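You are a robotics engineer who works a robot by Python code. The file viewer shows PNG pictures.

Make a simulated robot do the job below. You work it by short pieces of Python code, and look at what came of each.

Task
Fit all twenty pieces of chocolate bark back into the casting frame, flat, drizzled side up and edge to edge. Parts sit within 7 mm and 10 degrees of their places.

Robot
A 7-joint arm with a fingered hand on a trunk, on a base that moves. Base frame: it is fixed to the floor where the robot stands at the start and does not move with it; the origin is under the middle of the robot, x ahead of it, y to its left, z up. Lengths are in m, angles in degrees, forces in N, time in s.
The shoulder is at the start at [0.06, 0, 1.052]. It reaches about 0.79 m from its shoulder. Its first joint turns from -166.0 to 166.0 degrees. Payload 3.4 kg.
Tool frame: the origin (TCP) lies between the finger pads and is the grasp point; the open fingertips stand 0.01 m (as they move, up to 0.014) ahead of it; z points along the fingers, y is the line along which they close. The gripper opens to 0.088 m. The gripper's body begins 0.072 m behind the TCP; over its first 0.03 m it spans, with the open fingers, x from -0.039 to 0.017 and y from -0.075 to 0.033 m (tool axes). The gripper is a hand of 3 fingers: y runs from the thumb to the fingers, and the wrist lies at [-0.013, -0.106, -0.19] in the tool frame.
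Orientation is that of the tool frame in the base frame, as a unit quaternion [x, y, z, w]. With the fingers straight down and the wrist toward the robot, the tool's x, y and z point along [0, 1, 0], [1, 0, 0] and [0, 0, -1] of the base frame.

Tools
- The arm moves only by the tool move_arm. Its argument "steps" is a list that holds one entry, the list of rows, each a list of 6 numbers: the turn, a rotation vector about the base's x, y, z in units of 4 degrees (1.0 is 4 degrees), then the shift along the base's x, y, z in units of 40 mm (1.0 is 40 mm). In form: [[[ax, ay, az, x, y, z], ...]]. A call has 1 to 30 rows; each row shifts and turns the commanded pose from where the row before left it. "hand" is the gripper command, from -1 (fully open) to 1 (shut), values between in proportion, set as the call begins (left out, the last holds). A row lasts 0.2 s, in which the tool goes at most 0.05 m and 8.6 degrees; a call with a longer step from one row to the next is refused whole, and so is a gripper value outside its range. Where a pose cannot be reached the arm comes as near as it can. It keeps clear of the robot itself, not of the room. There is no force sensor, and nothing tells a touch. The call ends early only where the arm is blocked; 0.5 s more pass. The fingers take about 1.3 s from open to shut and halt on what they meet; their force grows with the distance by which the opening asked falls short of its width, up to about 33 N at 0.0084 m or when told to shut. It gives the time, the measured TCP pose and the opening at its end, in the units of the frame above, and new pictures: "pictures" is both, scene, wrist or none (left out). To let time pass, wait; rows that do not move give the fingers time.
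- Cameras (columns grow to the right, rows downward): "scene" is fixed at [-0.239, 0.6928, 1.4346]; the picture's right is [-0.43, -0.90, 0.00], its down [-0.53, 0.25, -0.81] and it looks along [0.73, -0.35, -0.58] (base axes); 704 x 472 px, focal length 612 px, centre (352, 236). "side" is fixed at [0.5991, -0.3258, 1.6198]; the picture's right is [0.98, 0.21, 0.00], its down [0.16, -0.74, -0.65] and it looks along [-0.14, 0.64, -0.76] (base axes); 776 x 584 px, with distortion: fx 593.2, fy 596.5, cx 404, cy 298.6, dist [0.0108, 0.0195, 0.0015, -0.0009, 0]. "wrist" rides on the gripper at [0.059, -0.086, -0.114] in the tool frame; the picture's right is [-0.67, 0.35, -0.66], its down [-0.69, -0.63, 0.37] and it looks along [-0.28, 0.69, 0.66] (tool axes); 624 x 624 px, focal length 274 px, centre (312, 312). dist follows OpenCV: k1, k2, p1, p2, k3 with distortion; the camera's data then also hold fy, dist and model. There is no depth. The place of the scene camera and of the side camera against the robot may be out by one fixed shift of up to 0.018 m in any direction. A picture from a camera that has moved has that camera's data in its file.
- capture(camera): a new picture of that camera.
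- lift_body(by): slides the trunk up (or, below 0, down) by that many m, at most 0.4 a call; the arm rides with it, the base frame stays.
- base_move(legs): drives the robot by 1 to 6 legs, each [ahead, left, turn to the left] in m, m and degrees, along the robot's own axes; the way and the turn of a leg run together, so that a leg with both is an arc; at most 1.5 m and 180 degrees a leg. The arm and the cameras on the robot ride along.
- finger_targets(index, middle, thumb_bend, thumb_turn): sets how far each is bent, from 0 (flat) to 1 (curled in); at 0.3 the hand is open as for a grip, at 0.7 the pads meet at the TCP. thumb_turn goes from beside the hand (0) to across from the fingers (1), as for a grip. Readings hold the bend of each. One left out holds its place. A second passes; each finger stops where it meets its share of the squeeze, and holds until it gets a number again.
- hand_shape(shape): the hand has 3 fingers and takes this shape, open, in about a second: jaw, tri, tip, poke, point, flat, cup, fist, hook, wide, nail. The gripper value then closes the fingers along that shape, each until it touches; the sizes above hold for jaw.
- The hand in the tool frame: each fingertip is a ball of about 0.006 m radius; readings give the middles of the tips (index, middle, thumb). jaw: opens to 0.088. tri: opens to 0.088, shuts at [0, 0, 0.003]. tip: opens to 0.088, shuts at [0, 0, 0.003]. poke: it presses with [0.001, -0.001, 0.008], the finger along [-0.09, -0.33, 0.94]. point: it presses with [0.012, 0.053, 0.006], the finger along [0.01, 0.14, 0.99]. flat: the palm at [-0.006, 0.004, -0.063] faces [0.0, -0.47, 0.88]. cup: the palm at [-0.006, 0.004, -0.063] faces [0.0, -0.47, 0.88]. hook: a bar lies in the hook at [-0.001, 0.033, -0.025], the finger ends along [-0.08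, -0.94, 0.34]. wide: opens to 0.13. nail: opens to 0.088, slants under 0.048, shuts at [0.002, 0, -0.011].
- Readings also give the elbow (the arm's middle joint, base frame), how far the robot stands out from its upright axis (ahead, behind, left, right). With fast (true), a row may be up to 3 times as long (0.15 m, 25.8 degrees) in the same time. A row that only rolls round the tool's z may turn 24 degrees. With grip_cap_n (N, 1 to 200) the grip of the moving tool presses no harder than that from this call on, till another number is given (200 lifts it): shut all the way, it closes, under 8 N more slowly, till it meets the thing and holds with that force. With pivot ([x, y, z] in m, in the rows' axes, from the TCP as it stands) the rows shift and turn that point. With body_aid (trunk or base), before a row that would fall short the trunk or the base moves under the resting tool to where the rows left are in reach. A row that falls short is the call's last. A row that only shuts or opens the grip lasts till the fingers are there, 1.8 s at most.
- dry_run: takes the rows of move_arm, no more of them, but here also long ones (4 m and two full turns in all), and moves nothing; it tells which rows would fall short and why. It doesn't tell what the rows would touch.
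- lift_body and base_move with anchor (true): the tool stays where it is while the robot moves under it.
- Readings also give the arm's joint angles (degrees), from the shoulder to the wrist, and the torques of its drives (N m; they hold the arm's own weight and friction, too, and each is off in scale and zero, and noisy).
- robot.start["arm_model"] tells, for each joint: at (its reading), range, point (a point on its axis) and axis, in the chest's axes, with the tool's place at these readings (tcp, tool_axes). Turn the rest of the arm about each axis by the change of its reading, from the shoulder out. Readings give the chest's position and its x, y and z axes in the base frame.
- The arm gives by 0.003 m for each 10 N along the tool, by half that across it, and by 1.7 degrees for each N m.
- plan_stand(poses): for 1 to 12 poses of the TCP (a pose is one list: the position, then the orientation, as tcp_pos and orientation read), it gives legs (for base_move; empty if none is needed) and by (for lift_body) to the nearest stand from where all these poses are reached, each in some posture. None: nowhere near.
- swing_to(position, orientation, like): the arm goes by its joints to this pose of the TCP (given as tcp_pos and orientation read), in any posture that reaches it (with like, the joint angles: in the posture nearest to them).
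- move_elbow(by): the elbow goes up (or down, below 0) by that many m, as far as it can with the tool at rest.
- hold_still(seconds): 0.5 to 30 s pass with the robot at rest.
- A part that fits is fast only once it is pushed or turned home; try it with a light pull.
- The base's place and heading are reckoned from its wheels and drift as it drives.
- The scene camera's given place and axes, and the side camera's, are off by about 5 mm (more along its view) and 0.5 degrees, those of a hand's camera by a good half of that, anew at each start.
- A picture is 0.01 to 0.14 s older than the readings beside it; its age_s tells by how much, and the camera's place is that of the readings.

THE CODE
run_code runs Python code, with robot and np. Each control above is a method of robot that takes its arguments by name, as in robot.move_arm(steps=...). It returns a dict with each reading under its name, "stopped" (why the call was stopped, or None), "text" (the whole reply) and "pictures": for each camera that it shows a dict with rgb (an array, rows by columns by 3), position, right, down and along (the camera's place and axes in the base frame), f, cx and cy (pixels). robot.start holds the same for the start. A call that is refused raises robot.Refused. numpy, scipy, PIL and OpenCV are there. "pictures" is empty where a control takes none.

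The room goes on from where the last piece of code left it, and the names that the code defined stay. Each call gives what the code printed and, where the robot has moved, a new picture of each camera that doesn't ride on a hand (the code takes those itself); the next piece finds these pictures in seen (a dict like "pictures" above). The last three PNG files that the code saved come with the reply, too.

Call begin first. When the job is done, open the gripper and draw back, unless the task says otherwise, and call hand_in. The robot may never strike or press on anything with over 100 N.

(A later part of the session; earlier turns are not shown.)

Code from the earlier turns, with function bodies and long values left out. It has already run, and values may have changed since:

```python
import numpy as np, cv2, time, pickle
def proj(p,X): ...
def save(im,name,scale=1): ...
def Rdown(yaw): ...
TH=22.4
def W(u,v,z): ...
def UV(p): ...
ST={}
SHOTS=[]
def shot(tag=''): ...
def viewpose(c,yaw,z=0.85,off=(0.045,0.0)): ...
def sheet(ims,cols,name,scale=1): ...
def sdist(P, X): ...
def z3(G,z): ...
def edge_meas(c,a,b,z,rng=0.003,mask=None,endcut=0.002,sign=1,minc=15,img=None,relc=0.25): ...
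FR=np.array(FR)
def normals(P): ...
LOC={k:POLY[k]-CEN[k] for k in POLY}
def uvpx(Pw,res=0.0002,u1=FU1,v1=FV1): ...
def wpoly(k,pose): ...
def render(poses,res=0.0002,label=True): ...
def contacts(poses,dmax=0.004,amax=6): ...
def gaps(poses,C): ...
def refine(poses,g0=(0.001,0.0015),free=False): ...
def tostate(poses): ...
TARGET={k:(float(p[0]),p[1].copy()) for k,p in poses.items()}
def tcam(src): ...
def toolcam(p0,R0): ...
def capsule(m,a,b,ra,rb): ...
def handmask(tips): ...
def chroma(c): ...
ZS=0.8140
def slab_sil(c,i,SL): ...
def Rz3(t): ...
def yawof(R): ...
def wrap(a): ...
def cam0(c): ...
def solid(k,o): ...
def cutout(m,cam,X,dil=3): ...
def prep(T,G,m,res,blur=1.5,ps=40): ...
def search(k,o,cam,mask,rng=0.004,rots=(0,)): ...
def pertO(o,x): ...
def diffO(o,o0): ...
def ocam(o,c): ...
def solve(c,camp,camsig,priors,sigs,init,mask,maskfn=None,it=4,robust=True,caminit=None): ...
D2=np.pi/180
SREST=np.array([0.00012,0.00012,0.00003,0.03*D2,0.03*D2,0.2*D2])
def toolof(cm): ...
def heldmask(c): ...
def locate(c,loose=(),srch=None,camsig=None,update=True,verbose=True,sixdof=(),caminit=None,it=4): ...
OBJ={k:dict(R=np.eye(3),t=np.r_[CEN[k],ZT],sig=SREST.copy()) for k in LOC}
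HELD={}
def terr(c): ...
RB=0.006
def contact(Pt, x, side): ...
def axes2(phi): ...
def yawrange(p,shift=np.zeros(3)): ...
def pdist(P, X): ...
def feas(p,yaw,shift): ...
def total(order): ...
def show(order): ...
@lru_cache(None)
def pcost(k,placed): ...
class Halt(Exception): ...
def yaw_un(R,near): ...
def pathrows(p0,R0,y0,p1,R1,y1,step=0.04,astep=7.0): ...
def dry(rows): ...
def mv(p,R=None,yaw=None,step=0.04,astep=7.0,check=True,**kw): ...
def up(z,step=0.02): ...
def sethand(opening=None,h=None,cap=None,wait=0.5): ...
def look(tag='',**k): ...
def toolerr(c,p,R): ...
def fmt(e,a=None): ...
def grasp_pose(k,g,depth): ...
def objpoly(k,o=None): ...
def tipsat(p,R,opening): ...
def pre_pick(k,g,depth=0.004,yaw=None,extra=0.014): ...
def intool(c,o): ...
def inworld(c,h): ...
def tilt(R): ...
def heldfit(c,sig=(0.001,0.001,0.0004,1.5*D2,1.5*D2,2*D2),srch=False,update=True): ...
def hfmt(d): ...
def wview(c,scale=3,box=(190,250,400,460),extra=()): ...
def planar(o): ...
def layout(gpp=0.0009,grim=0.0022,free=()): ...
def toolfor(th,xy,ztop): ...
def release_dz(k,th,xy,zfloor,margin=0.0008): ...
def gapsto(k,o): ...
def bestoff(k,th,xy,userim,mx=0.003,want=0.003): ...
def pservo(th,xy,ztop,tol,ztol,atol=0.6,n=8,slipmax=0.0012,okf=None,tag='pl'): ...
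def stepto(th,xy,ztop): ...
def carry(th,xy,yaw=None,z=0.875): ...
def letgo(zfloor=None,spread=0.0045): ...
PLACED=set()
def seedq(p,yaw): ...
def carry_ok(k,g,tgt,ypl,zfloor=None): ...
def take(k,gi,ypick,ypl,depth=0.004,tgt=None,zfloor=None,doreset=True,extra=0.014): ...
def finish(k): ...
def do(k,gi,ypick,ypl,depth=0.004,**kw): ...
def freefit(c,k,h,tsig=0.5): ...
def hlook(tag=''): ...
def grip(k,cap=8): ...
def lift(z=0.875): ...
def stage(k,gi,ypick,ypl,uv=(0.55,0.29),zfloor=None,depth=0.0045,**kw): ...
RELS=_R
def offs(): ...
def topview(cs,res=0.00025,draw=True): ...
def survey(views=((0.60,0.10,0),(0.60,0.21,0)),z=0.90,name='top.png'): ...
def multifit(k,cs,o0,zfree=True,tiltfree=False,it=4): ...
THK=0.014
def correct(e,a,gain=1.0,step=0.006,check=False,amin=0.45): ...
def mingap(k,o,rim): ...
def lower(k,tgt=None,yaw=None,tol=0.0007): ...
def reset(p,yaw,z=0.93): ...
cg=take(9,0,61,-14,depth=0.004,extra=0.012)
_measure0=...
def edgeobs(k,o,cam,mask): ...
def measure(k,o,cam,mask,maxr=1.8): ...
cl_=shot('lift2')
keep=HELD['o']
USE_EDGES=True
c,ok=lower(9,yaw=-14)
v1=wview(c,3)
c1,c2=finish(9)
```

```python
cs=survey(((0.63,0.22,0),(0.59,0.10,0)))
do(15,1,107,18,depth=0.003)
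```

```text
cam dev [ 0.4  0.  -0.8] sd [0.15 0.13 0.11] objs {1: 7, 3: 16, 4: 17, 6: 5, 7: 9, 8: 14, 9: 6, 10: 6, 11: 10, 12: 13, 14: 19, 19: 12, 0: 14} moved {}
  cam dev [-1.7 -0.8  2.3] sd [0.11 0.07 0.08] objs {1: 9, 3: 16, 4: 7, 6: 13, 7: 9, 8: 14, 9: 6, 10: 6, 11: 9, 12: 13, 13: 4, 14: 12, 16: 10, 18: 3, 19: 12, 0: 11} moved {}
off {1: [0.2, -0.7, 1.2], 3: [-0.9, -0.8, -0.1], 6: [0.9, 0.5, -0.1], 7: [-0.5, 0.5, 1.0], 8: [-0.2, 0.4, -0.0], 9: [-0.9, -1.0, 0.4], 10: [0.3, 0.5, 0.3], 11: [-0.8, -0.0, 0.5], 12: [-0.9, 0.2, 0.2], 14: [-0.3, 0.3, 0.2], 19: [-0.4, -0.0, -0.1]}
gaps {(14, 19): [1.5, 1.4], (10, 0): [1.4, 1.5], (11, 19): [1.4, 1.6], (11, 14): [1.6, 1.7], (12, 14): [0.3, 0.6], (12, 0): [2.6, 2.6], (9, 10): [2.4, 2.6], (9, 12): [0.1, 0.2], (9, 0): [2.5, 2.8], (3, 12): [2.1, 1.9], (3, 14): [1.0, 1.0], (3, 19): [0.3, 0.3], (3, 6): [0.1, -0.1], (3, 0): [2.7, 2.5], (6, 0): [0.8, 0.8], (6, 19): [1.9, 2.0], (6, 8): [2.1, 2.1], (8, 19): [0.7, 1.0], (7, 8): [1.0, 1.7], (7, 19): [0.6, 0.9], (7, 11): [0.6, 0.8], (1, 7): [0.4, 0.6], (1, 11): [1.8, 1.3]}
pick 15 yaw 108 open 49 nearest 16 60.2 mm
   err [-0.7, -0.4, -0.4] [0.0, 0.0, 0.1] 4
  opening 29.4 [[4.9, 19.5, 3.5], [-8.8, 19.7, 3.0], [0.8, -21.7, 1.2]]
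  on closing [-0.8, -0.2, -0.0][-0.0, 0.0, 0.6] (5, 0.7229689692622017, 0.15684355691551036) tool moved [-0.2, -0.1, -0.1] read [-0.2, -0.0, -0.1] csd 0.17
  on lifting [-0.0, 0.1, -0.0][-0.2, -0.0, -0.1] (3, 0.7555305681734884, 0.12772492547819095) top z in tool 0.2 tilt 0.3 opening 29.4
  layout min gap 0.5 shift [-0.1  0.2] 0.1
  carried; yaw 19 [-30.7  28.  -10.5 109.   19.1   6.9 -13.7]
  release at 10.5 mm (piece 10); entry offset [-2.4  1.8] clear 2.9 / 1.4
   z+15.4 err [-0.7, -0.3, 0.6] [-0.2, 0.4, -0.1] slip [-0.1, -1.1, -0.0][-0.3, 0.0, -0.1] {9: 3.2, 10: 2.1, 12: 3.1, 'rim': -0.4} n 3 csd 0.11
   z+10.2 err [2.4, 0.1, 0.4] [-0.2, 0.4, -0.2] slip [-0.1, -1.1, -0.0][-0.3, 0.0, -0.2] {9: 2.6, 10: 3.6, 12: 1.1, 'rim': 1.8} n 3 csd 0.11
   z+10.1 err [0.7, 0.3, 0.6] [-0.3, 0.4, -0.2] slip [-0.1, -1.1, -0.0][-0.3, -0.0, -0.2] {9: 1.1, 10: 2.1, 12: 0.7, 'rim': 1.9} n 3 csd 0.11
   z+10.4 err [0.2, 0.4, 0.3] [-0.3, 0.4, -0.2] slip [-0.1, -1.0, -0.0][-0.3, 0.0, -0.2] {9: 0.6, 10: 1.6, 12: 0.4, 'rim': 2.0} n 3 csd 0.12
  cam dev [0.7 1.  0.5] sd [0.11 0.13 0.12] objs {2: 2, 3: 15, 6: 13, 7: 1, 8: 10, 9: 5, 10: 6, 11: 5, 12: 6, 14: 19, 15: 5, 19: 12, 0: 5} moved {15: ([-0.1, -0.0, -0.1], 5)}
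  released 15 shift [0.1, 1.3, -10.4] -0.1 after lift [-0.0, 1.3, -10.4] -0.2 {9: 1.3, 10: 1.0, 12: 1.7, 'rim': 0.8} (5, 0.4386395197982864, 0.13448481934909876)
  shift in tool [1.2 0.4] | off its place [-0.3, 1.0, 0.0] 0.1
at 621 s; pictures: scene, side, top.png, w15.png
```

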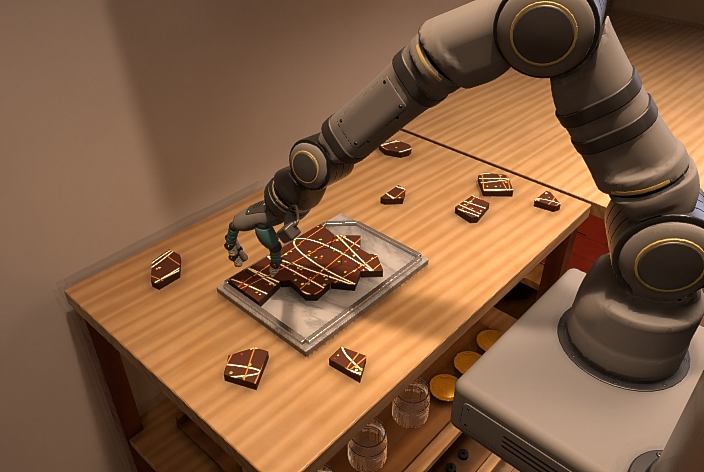

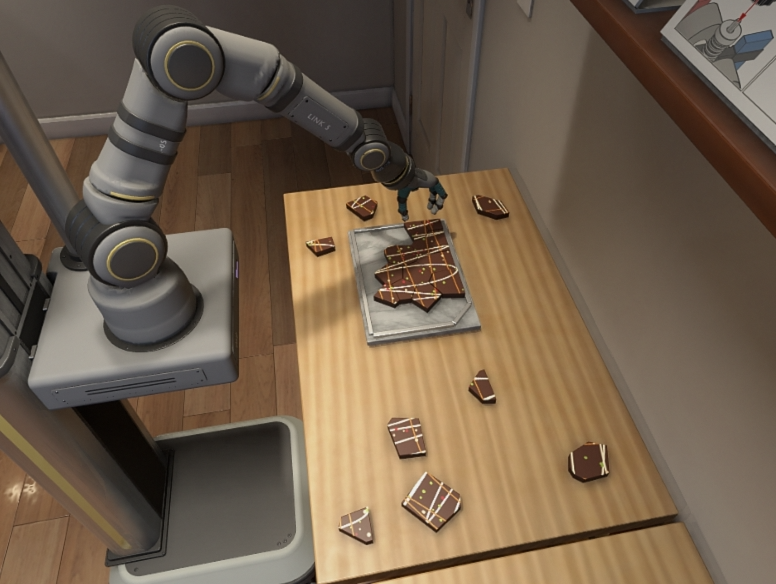

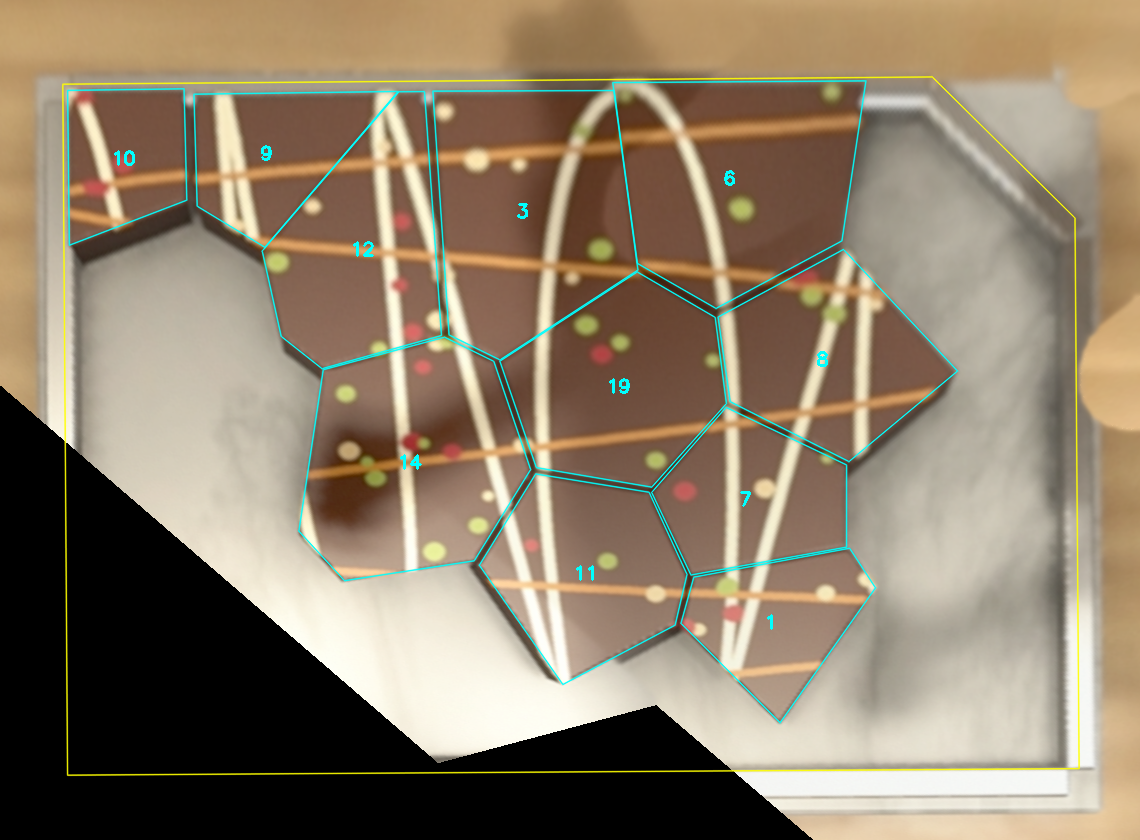

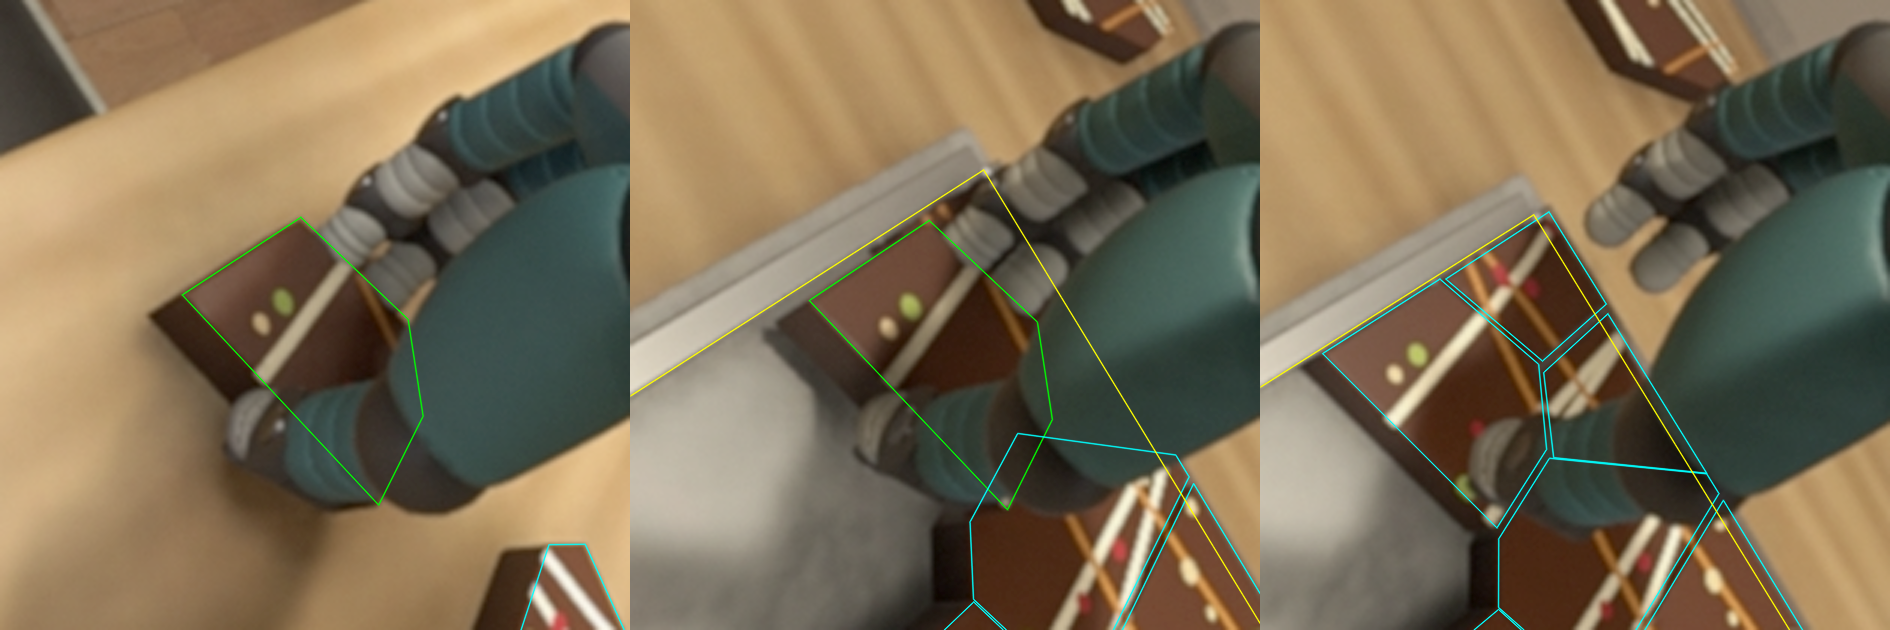

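```python
do(16,0,83,-93,depth=0.003)
```

```text
pick 16 yaw 84 open 74 nearest 18 21.1 mm
   err [-0.2, -0.2, 0.3] [0.1, 0.1, 0.1] 12
  opening 54.7 [[5.6, 30.4, 2.9], [-8.9, 29.8, 2.9], [0.1, -37.5, 2.8]]
  on closing [0.3, -2.1, -0.0][-0.4, 0.5, 0.4] (19, 0.3859226913855213, 0.17074831970977544) tool moved [0.1, 0.2, -0.3] read [-0.0, 0.2, -0.2] csd 0.15
  on lifting [0.0, -0.1, -0.0][-0.1, 0.8, 0.0] (13, 0.6008730170750788, 0.15499683785351823) top z in tool -0.6 tilt 1.5 opening 54.7
  layout min gap 0.5 shift [-0.4  0.2] -0.0
  carried; yaw -93 [-20.7  50.5  20.4  72.2 139.  -89.1 -37.7]
  release at 11.6 mm (piece 14); entry offset [-2.4  1.8] clear 2.4 / 1.0
   z+14.4 err [-1.9, -0.7, 1.6] [-0.0, 0.0, -1.0] slip [-0.2, 0.4, 0.1][0.6, -0.4, -0.8] {12: 2.3, 14: 3.5, 15: 0.9, 'rim': -1.5} n 11 csd 0.12
   z+15.4 err [0.0, 0.3, 0.6] [-0.1, 0.2, -0.2] slip [-0.1, 0.3, 0.0][0.7, -0.3, -1.0] {12: 3.3, 14: 2.2, 15: 3.3, 'rim': -0.2} n 10 csd 0.12
   z+11.5 err [0.4, -0.2, 0.3] [-0.1, 0.2, -0.2] slip [-0.1, 0.3, 0.0][0.7, -0.3, -1.0] {12: 1.0, 14: 1.1, 15: 1.7, 'rim': 1.2} n 10 csd 0.11
   z+11.5 err [0.1, -0.3, 0.3] [-0.1, 0.0, 0.1] slip [0.1, 0.3, 0.0][0.8, -0.4, -0.7] {12: 0.9, 14: 1.1, 15: 1.3, 'rim': 1.1} n 10 csd 0.11
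   z+13.1 err [0.1, 0.6, -1.3] [-0.2, 0.0, 0.1] slip [0.1, 0.3, 0.0][0.8, -0.4, -0.7] {12: 0.3, 14: 0.3, 15: 1.4, 'rim': 2.0} n 10 csd 0.11
   z+12.0 err [0.1, 0.5, -0.2] [-0.0, -0.0, 0.2] slip [0.1, 0.3, 0.0][0.8, -0.4, -0.7] {12: 0.4, 14: 0.5, 15: 1.4, 'rim': 1.9} n 10 csd 0.12
  cam dev [-2.2  0.6 -0.3] sd [0.13 0.1  0.12] objs {2: 3, 3: 16, 5: 11, 6: 13, 7: 5, 8: 6, 9: 6, 10: 6, 12: 13, 14: 16, 15: 9, 16: 15, 19: 12} moved {16: ([-0.1, -0.1, 0.1], 15)}
  released 16 shift [0.4, 0.6, -12.0] -0.0 after lift [0.3, 0.5, -12.0] 0.0 {12: 0.6, 14: 1.0, 15: 0.9, 'rim': 1.3} (15, 0.5692075543334916, 0.1732387614752258)
  shift in tool [ 0.3 -0.6] | off its place [-0.1, 0.3, 0.0] -0.2
at 653 s; pictures: scene, side, w16.png
```

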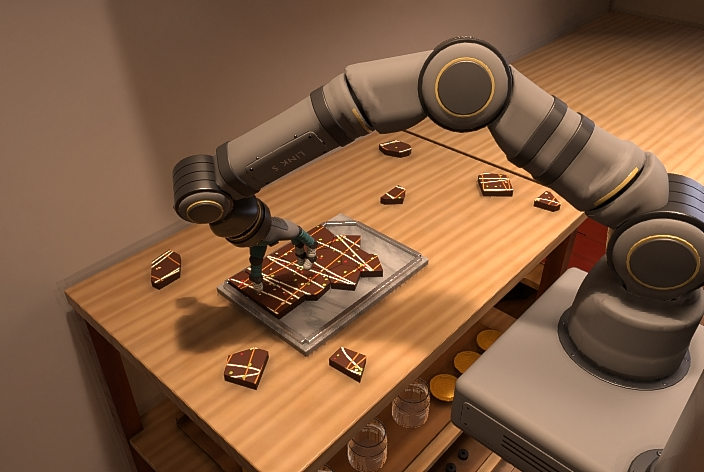

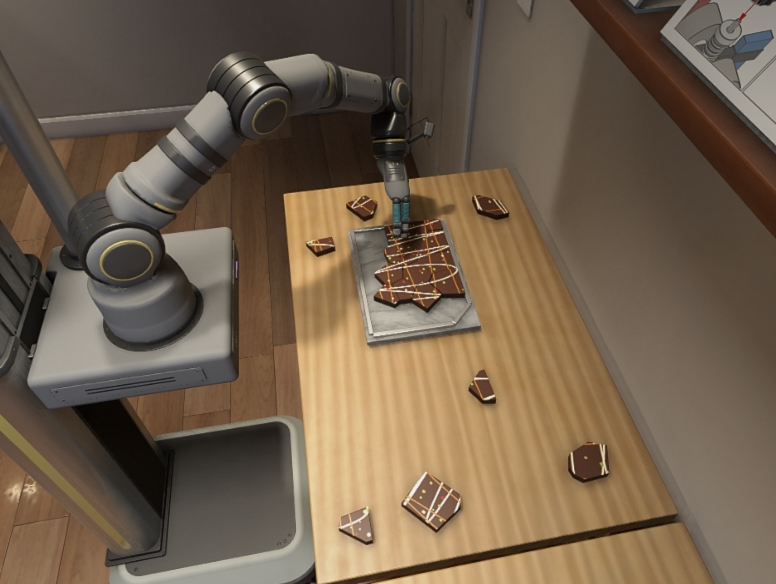

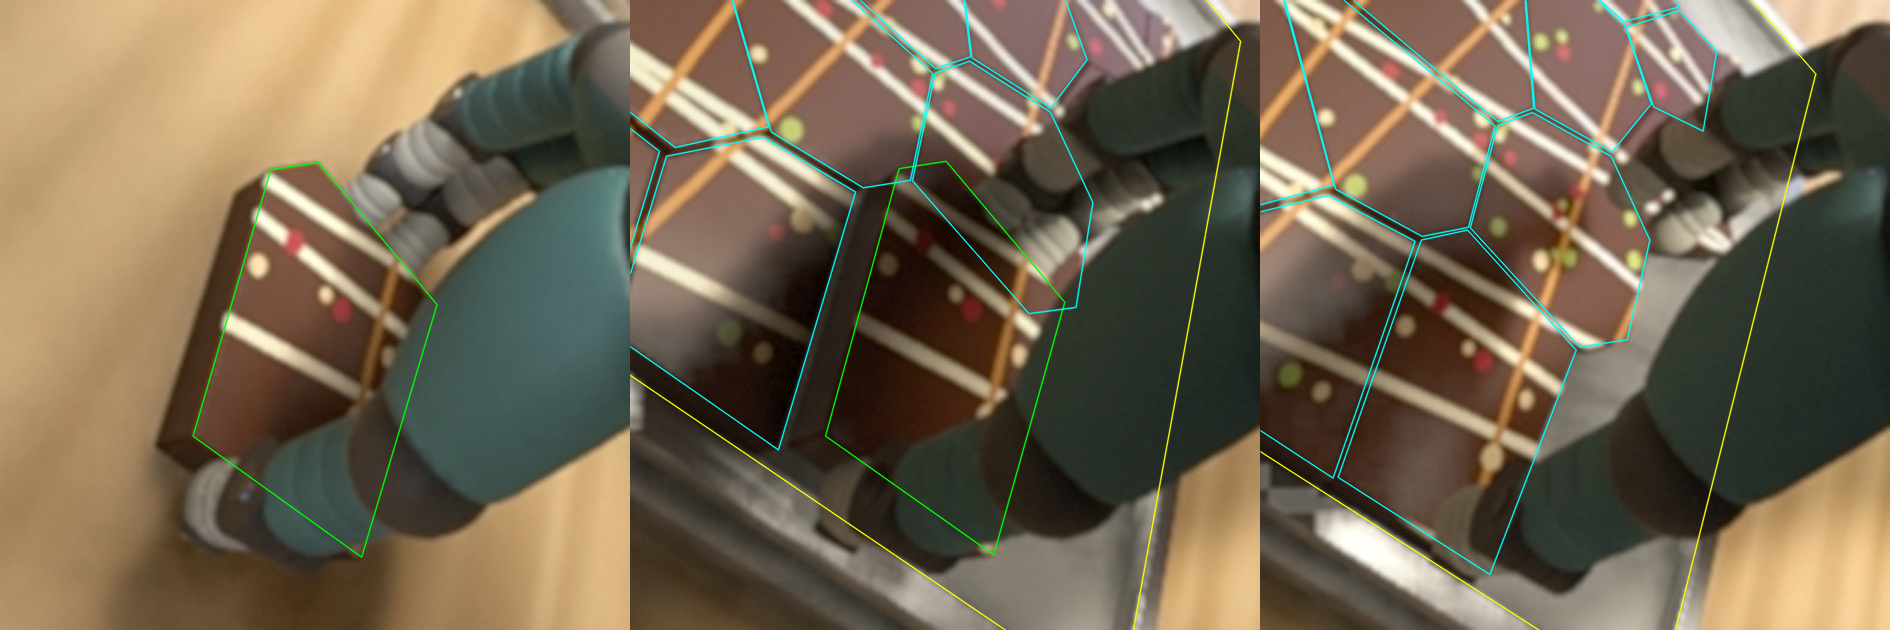

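```python
src=open('act2.py').read(); i=src.index('def release_dz'); j=src.index('def gapsto'); exec(src[i:j].replace('margin=0.0008','margin=0.0003').replace('[0.0037,0.0037,0.0033]','[0.0035,0.0035,0.003]'))
do(2,0,111,79,depth=0.0045)
```

```text
pick 2 yaw 112 open 71 nearest slab 21.3 mm
   err [-0.4, 0.9, 1.2] [0.1, -0.2, -0.2] 8
   err [-0.4, 0.3, 0.0] [0.2, -0.1, -0.1] 8
  opening 52.2 [[5.1, 30.9, 3.1], [-8.8, 32.3, 3.0], [0.0, -32.0, 2.7]]
  on closing [0.1, -0.5, -0.0][-0.6, 0.1, -0.0] (17, 0.4613918116335376, 0.18424276109295257) tool moved [-0.3, -0.1, 0.8] read [0.0, 0.1, 0.2] csd 0.52
  on lifting [0.6, 0.2, -0.0][-0.5, -0.2, 1.7] (11, 0.7427927322736455, 0.1905308130190102) top z in tool -1.3 tilt 1.1 opening 51.9
  layout min gap 0.5 shift [-0.2 -0. ] 0.1
  carried; yaw 81 [ 42.5  31.2  49.9 117.7  20.5  35.4 -95.1]
  release at 6.6 mm (piece 11); entry offset [-2.8  1.1] clear 3.0 / 1.1
   z+14.5 err [0.2, 0.2, 1.5] [0.2, 0.3, -0.2] slip [-0.9, -0.2, 0.0][0.0, -0.2, -1.8] {11: 3.2, 14: 3.6, 'rim': -1.6} n 10 csd 0.12
   z+15.6 err [0.1, 0.1, 0.4] [0.2, 0.2, -0.3] slip [-0.9, -0.2, 0.0][0.0, -0.1, -1.9] {11: 3.2, 14: 3.5, 'rim': -1.5} n 10 csd 0.12
   z+8.2 err [1.6, -1.1, 0.3] [0.5, 0.1, 2.0] slip [-0.2, -1.0, -0.0][0.3, 0.1, 0.4] {11: 2.4, 14: 1.9, 'rim': -1.3} n 14 csd 0.11
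   z+8.5 err [0.5, -1.1, 0.0] [0.6, -0.2, -0.7] slip [-0.4, 0.1, -0.0][0.3, 0.5, -0.3] {11: 2.2, 14: 1.7, 'rim': 0.2} n 9 csd 0.11
   z+8.6 err [-0.3, -0.2, -0.1] [0.4, -0.1, -0.9] slip [-0.7, -0.3, -0.0][0.0, 0.3, -1.0] {11: 1.0, 14: 1.0, 'rim': 0.9} n 9 csd 0.11
   z+7.0 err [0.2, 0.2, -0.1] [0.3, -0.3, 0.2] slip [-0.7, -0.3, -0.0][0.2, 0.1, -1.1] {11: 0.6, 14: 0.9, 'rim': 1.4} n 9 csd 0.11
  cam dev [-1.3  0.6 -0.3] sd [0.12 0.13 0.1 ] objs {1: 9, 2: 9, 3: 16, 5: 11, 6: 13, 7: 9, 8: 11, 9: 2, 11: 4, 12: 10, 14: 4, 19: 12, 0: 6} moved {2: ([-0.5, -1.0, 0.4], 9)}
  released 2 shift [3.3, 4.2, -7.0] -1.5 after lift [2.7, 3.2, -7.0] -1.1 {11: 1.8, 14: -2.6, 'rim': 3.6} (9, 4.045674498396876, 0.2682518766940396)
  shift in tool [-2.1  3.7] | off its place [2.3, 3.0, 0.0] -1.2
at 681 s; pictures: scene, side, w2.png
```

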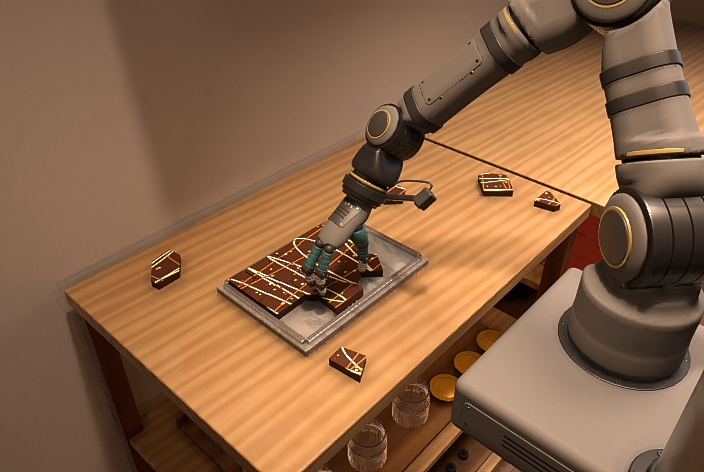

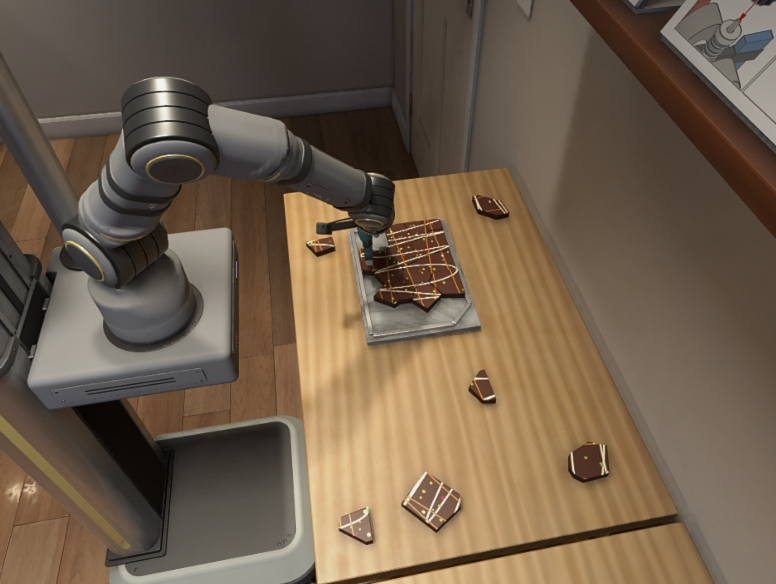

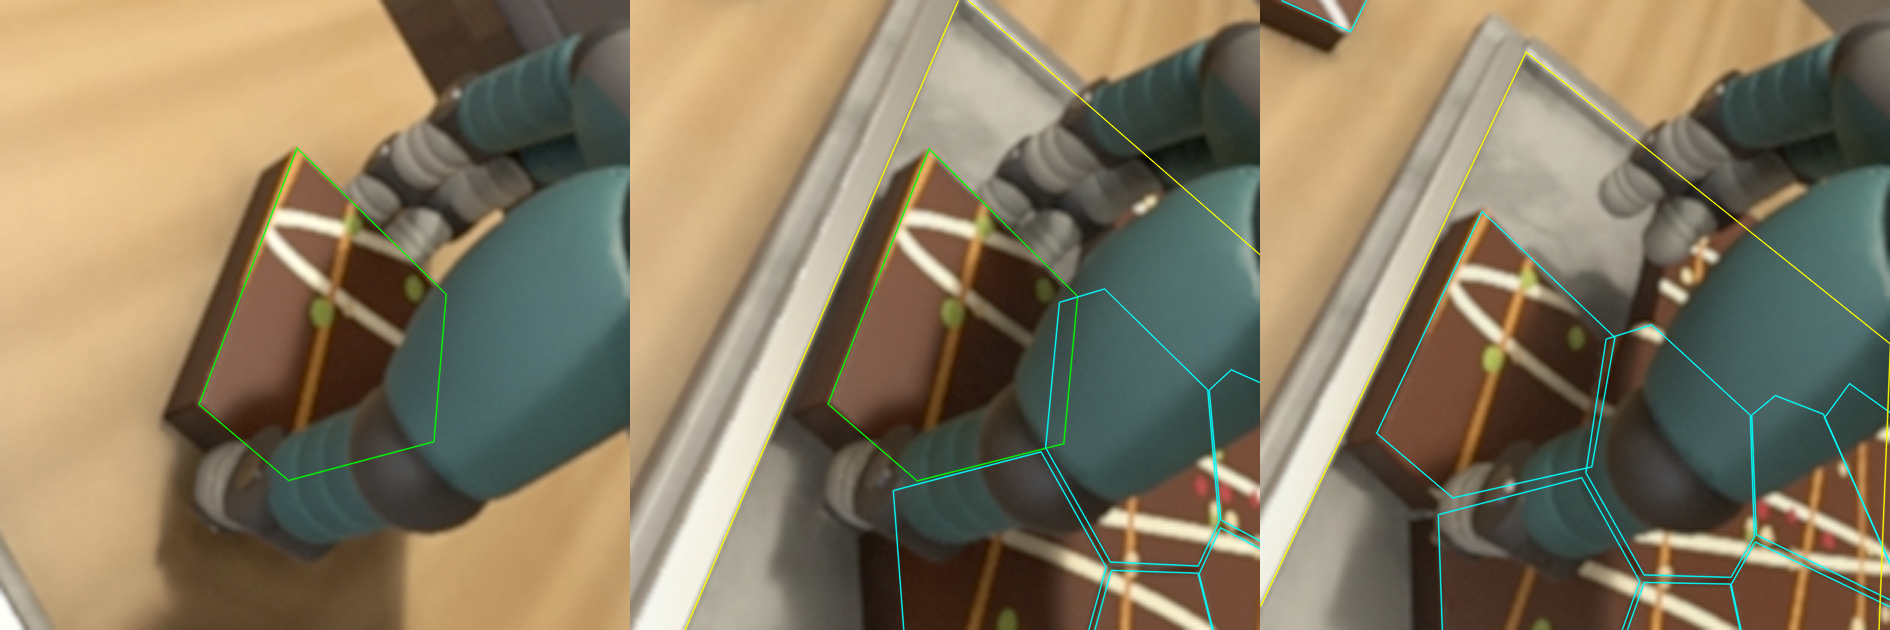

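```python
def pose6(k,views,z=0.87,off=(0.04,0.0)):
    cs=[]; o0=OBJ[k]; sv=dict(o0)
    for dy in views:
        p,R=viewpose(o0['t'][:2],TH+dy,z,off)
        if ST['cp'][2]<0.865: up(0.87)
        mv(p,yaw=TH+dy); del OBJ[k]
        try: c=look('six')
        finally: OBJ[k]=sv
        c['mask']=handmask(c['tips']); cs.append(c)
    sc,o,a=search(k,o0,cs[0]['cam'],cs[0]['mask'],0.006,(0,-3,3))
    o,n,m=multifit(k,cs[:1],o,True,True,it=5); o,n,m=multifit(k,cs,o,True,True,it=6)
    X=z3(LOC[k],-THK)@o['R'].T+o['t']
    print(k,'views',n,'res',round(m,2),'tilt %.1f'%tilt(o['R']),'bottom corners (u,v,height mm):',np.c_[UV(X)*1000,(X[:,2]-ZS)*1000].round(1).tolist(),'inside rim',(sdist(FR,X)*1000).round(1))
    return o,cs
o2,cs=pose6(2,(80,130))
sheet([cv2.resize(c['rgb'][220:470,100:350],None,fx=3.5,fy=3.5,interpolation=cv2.INTER_CUBIC) for c in cs],2,'w.png')
```

```text
2 views 2 res 0.33 tilt 8.6 bottom corners (u,v,height mm): [[542.5, 267.1, -0.1], [497.2, 275.5, 6.6], [496.8, 218.9, 7.6], [516.7, 214.7, 4.7], [546.4, 234.8, -0.2]] inside rim [45.9  0.6 -0.2 19.7 49.5]
at 685 s; pictures: scene, side, w.png
```

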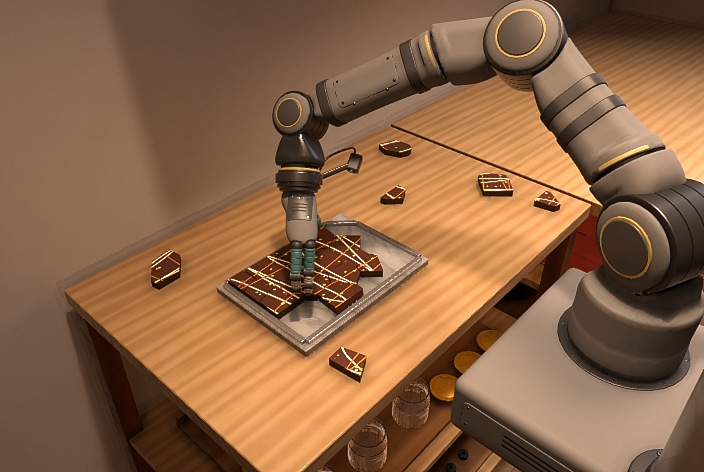

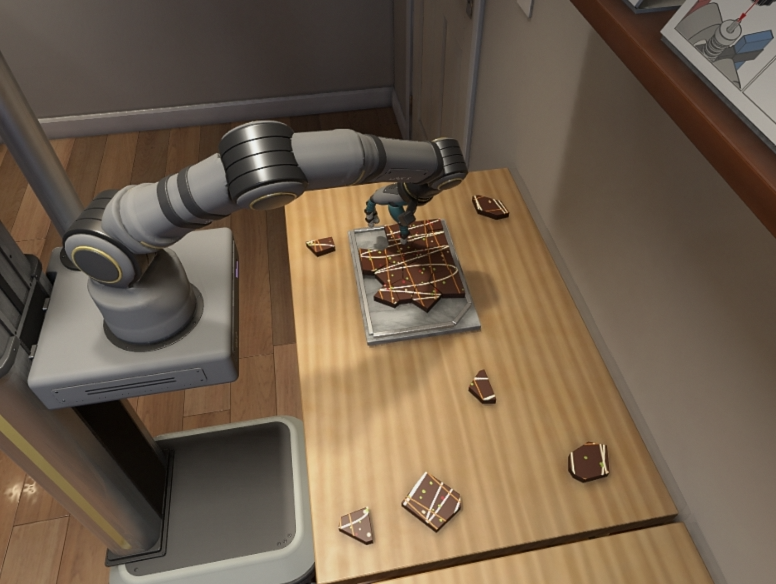

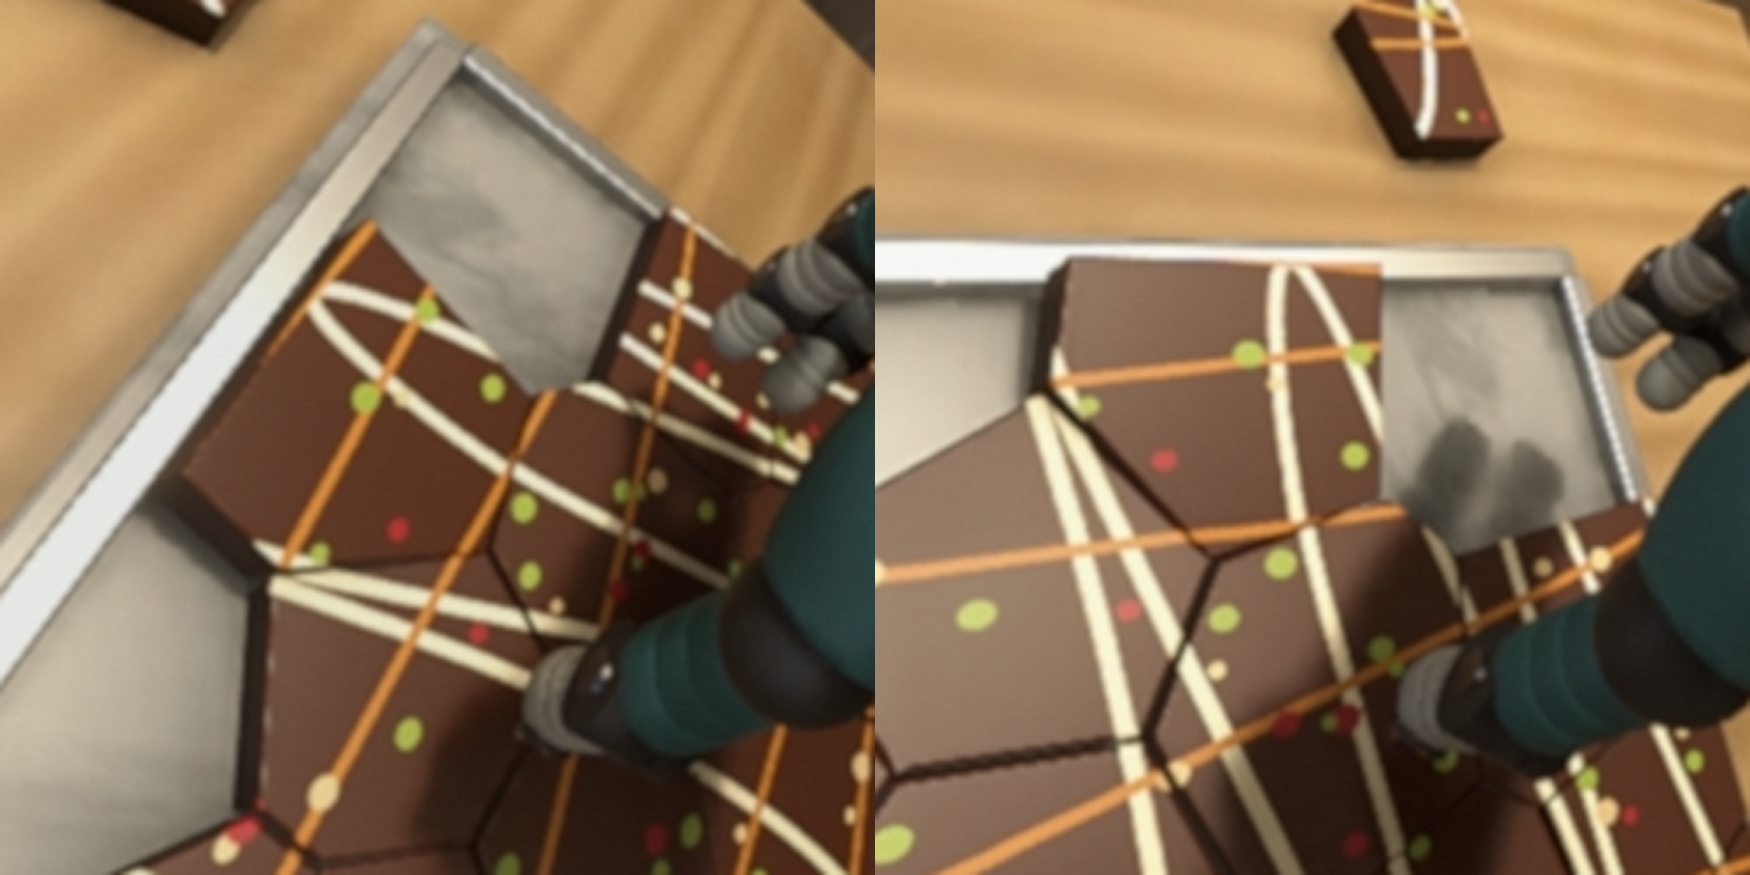

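```python
open('act5.py','w').write('''
def track6(c,k,o):
    c['mask']=handmask(c['tips']); sc,o1,a=search(k,o,c['cam'],c['mask'],0.005,(0,))
    o1,n,m=multifit(k,[c],o1 if sc>0.5 else o,True,True,it=6); return o1,m
def look_without(ks,tag=''):
    sv={k:OBJ.pop(k) for k in ks}
    try: return look(tag)
    finally: OBJ.update(sv)
def nudge(k,o,pt,n,dist,hgt=0.0145,stopflat=True,yaw=None,stepmm=0.001):
    n=np.asarray(n)/np.linalg.norm(n); y=np.degrees(np.arctan2(n[1],n[0]))-90; y=TH+wrap(y-TH) if yaw is None else TH+yaw; R=Rdown(y)
    if ST['cp'][2]<0.865: up(0.87)
    sethand(0.010,wait=0.8); tip=np.array([0.005,0.0113,0.003])
    ball=lambda d,h: np.r_[pt+n*(d-RB),ZS+h]
    if abs(y-ST['yaw'])>100: reset(ball(0,0),y)
    mv(ball(-0.005,0.05)-R@tip,yaw=y); mv(ball(-0.005,hgt+0.016)-R@tip,step=0.012)
    for h in (hgt+0.012,hgt+0.004,hgt,hgt):
        c=look_without([k],'nudge'); e,a=toolerr(c,ball(-0.005,h)-R@tip,R); correct(e,a,check=True)
    d=-0.005
    for it in range(14):
        c=look_without([k],'nudge'); b=c['tp']+c['tR']@tip; dn=(b[:2]-pt)@n+RB; o,m=track6(c,k,o); X=z3(LOC[k],-THK)@o['R'].T+o['t']
        print('   ball in %.1f h %.1f | tilt %.1f top z %.1f res %.1f'%(dn*1000,(b[2]-ZS)*1000,tilt(o['R']),(o['t'][2]-ZS)*1000,m),'off',fmt(np.r_[o['t'][:2]-TARGET[k][1],0]),'rim %.1f'%(sdist(FR,X).min()*1000))
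        if (stopflat and tilt(o['R'])<3) or dn>dist-0.0003: break
        d=min(dist,max(dn+stepmm,-0.0012)); e,a=toolerr(c,ball(d,hgt)-R@tip,R); correct(e,a*0)
    v=wview(c,3,(130,230,400,470))
    mv(ST['cp']+np.r_[-n*0.005,0.001],step=0.003,check=False); up(0.86,step=0.01)
    return o,v
''')
exec(open('act5.py').read())
nF=-normals(FR)[0]
pt=W(0.498,0.247,0)[:2]
o2,v=nudge(2,o2,pt,nF,0.002); save(v,'w.png')
c=look_without([2]); o2,m=track6(c,2,o2); print('tilt',tilt(o2['R']),(o2['t'][2]-ZS)*1000,m)
```

```text
ball in -5.3 h 14.0 | tilt 8.3 top z 17.7 res 0.3 off [0.3, -0.2, 0.0] rim -0.1
   ball in -1.3 h 14.5 | tilt 8.2 top z 17.9 res 0.2 off [0.3, -0.0, 0.0] rim -0.0
   ball in -0.3 h 14.4 | tilt 8.0 top z 17.7 res 0.2 off [0.4, -0.1, 0.0] rim 0.1
   ball in 1.3 h 14.4 | tilt 0.1 top z 14.0 res 0.3 off [0.8, -0.9, 0.0] rim 2.3
tilt 0.06816197719492291 13.969212276333964 0.291145003930465
at 701 s; pictures: scene, side, w.png
```

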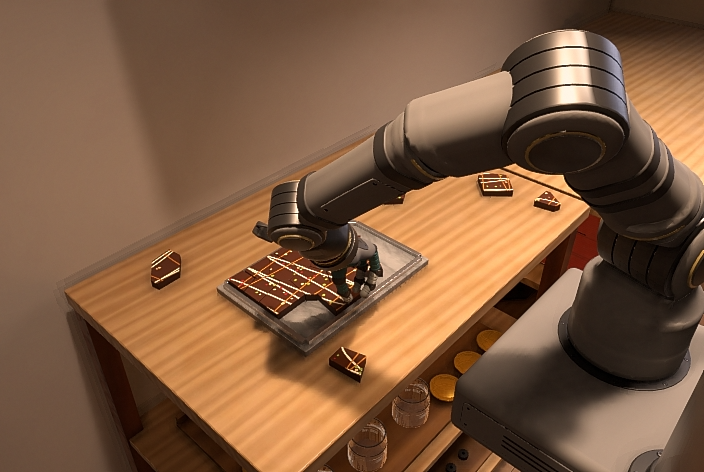

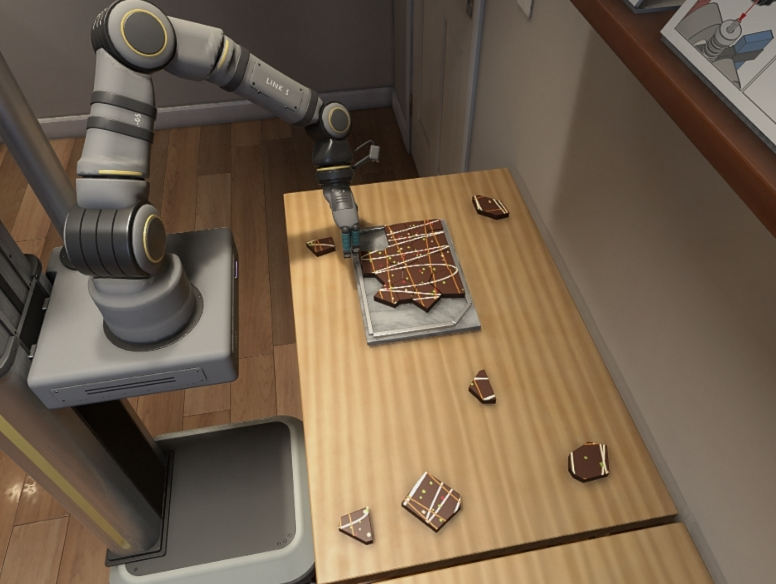

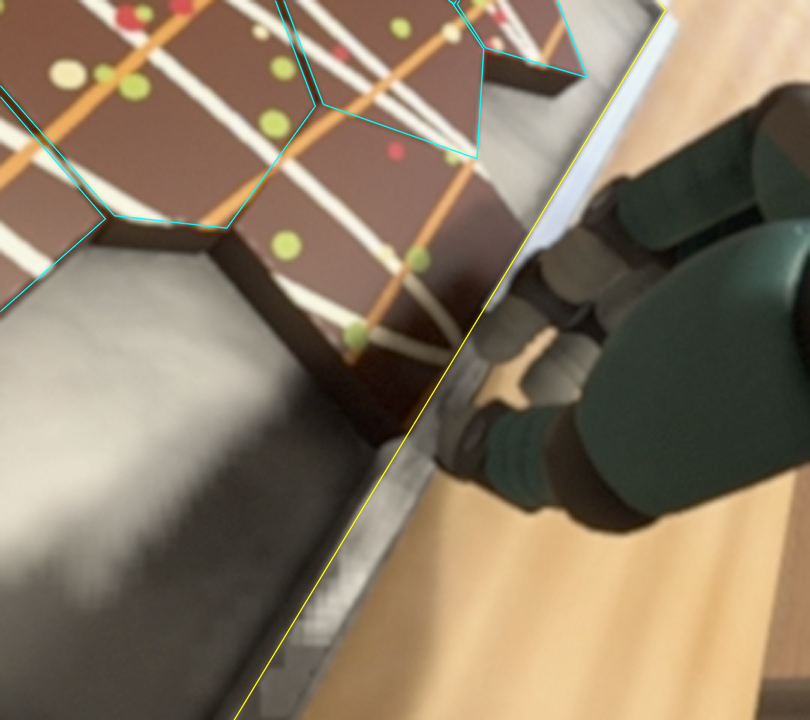

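```python
def setflat(k,o): OBJ[k]=dict(R=Rz3(yawof(o['R'])),t=np.r_[o['t'][:2],ZS+THK],sig=SREST*np.array([3,3,1,1,1,2]))
setflat(2,o2); look(verbose=True)
TILTED={}
def finish(k):
    c=ST['c']; o=c['pw']; R=c['tR']; dz=HELD['dz']; c1,c2=letgo(); d=diffO(OBJ[k],o); RELS.append((k,dz,(R.T@np.r_[d[:2],0])[:2],d[5]))
    o6,m=track6(c2,k,OBJ[k])
    print('  shift in tool',(RELS[-1][2]*1000).round(1),'| off its place',fmt(np.r_[OBJ[k]['t'][:2]-TARGET[k][1],0]),round(wrap(np.degrees(yawof(OBJ[k]['R'])-TARGET[k][0])),1),'| tilt %.1f top %.1f'%(tilt(o6['R']),(o6['t'][2]-ZS)*1000))
    if tilt(o6['R'])>3 or o6['t'][2]>ZS+THK+0.0018: TILTED[k]=o6; print('  !!! NOT FLAT')
    pickle.dump(dict(OBJ=OBJ,PLACED=PLACED),open('state.pkl','wb')); return c1,c2
do(18,0,43,1,depth=0.003)
```

```text
cam dev [-0.1 -0.4  0.1] sd [0.1  0.1  0.09] objs {1: 9, 3: 16, 5: 11, 6: 13, 7: 9, 8: 14, 11: 10, 12: 12, 14: 19, 15: 1, 16: 15, 19: 12, 0: 3, 2: 14} moved {}
pick 18 yaw 44 open 72 nearest 20 51.2 mm
   err [-0.1, -1.2, -0.6] [0.1, -0.2, -0.1] 17
   err [-0.3, -0.1, 0.8] [0.1, -0.3, -0.1] 17
   err [-0.3, -0.1, 0.9] [0.1, -0.3, -0.1] 17
   err [-0.0, 0.2, -0.9] [0.1, -0.3, -0.1] 18
   err [-0.5, -0.2, -1.2] [0.1, -0.3, -0.1] 18
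   err [0.4, 0.6, -0.1] [0.1, -0.3, -0.1] 17
  opening 54.7 [[5.5, 31.0, 3.9], [-9.0, 31.7, 2.9], [-0.2, -34.8, 3.0]]
  on closing [0.0, -1.9, 0.1][0.0, 0.1, 0.1] (23, 0.776992313333842, 0.14829895690080996) tool moved [-0.1, -0.1, -0.3] read [0.0, 0.0, -0.2] csd 0.12
  on lifting [-0.1, 0.3, -0.2][-0.0, 0.4, 0.6] (21, 1.0079513642950222, 0.14259390233926927) top z in tool -0.3 tilt 0.3 opening 52.1
  layout min gap 0.5 shift [-0.1 -0.3] -0.0
  carried; yaw 2 [ -3.4  16.3  28.9 129.4  93.7 -23.5 -74.7]
  release at 10.2 mm (piece 16); entry offset [-2.4  1.8] clear 2.8 / 1.1
   z+16.5 err [0.9, -1.8, -0.5] [0.1, -0.0, 1.0] slip [0.4, -0.3, -0.0][0.1, -0.2, 0.5] {2: 4.1, 14: 5.6, 16: 3.8, 'rim': -2.1} n 22 csd 0.15
   z+15.2 err [0.9, -0.0, 0.8] [0.7, 0.4, -0.8] slip [-0.1, -0.3, 0.0][-0.1, -0.8, -0.4] {2: 2.9, 14: 3.9, 16: 3.8, 'rim': -2.1} n 16 csd 0.15
   z+16.4 err [-0.7, 0.0, -0.4] [0.1, 0.2, 0.1] slip [-0.1, -0.3, 0.0][-0.1, -0.8, -0.4] {2: 3.0, 14: 3.0, 16: 2.6, 'rim': -0.1} n 15 csd 0.14
   z+10.5 err [0.8, -1.1, -0.1] [0.0, 0.2, 0.1] slip [-0.1, -0.3, 0.0][-0.1, -0.8, -0.4] {2: 2.4, 14: 1.8, 16: 1.8, 'rim': 0.7} n 15 csd 0.14
   z+10.7 err [-0.2, -0.4, -0.2] [0.1, 0.2, 0.1] slip [-0.1, -0.3, 0.0][-0.1, -0.8, -0.4] {2: 1.9, 14: 0.6, 16: 0.8, 'rim': 1.6} n 15 csd 0.14
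  cam dev [-0.   0.5 -0.2] sd [0.14 0.14 0.13] objs {1: 9, 5: 10, 7: 9, 8: 4, 9: 1, 10: 6, 11: 7, 14: 1, 15: 5, 16: 13, 18: 23, 19: 4, 0: 4, 2: 6} moved {18: ([0.0, 0.0, 0.0], 23)}
  released 18 shift [0.1, 0.4, -10.7] -0.1 after lift [0.1, 0.5, -10.7] -0.1 {2: 2.4, 14: 0.9, 16: 0.8, 'rim': 1.1} (23, 0.842242882127294, 0.16312222039420596)
  shift in tool [0.5 0.1] | off its place [0.2, 0.6, 0.0] -0.3 | tilt 0.3 top 13.5
at 734 s; pictures: scene, side, w18.png
```

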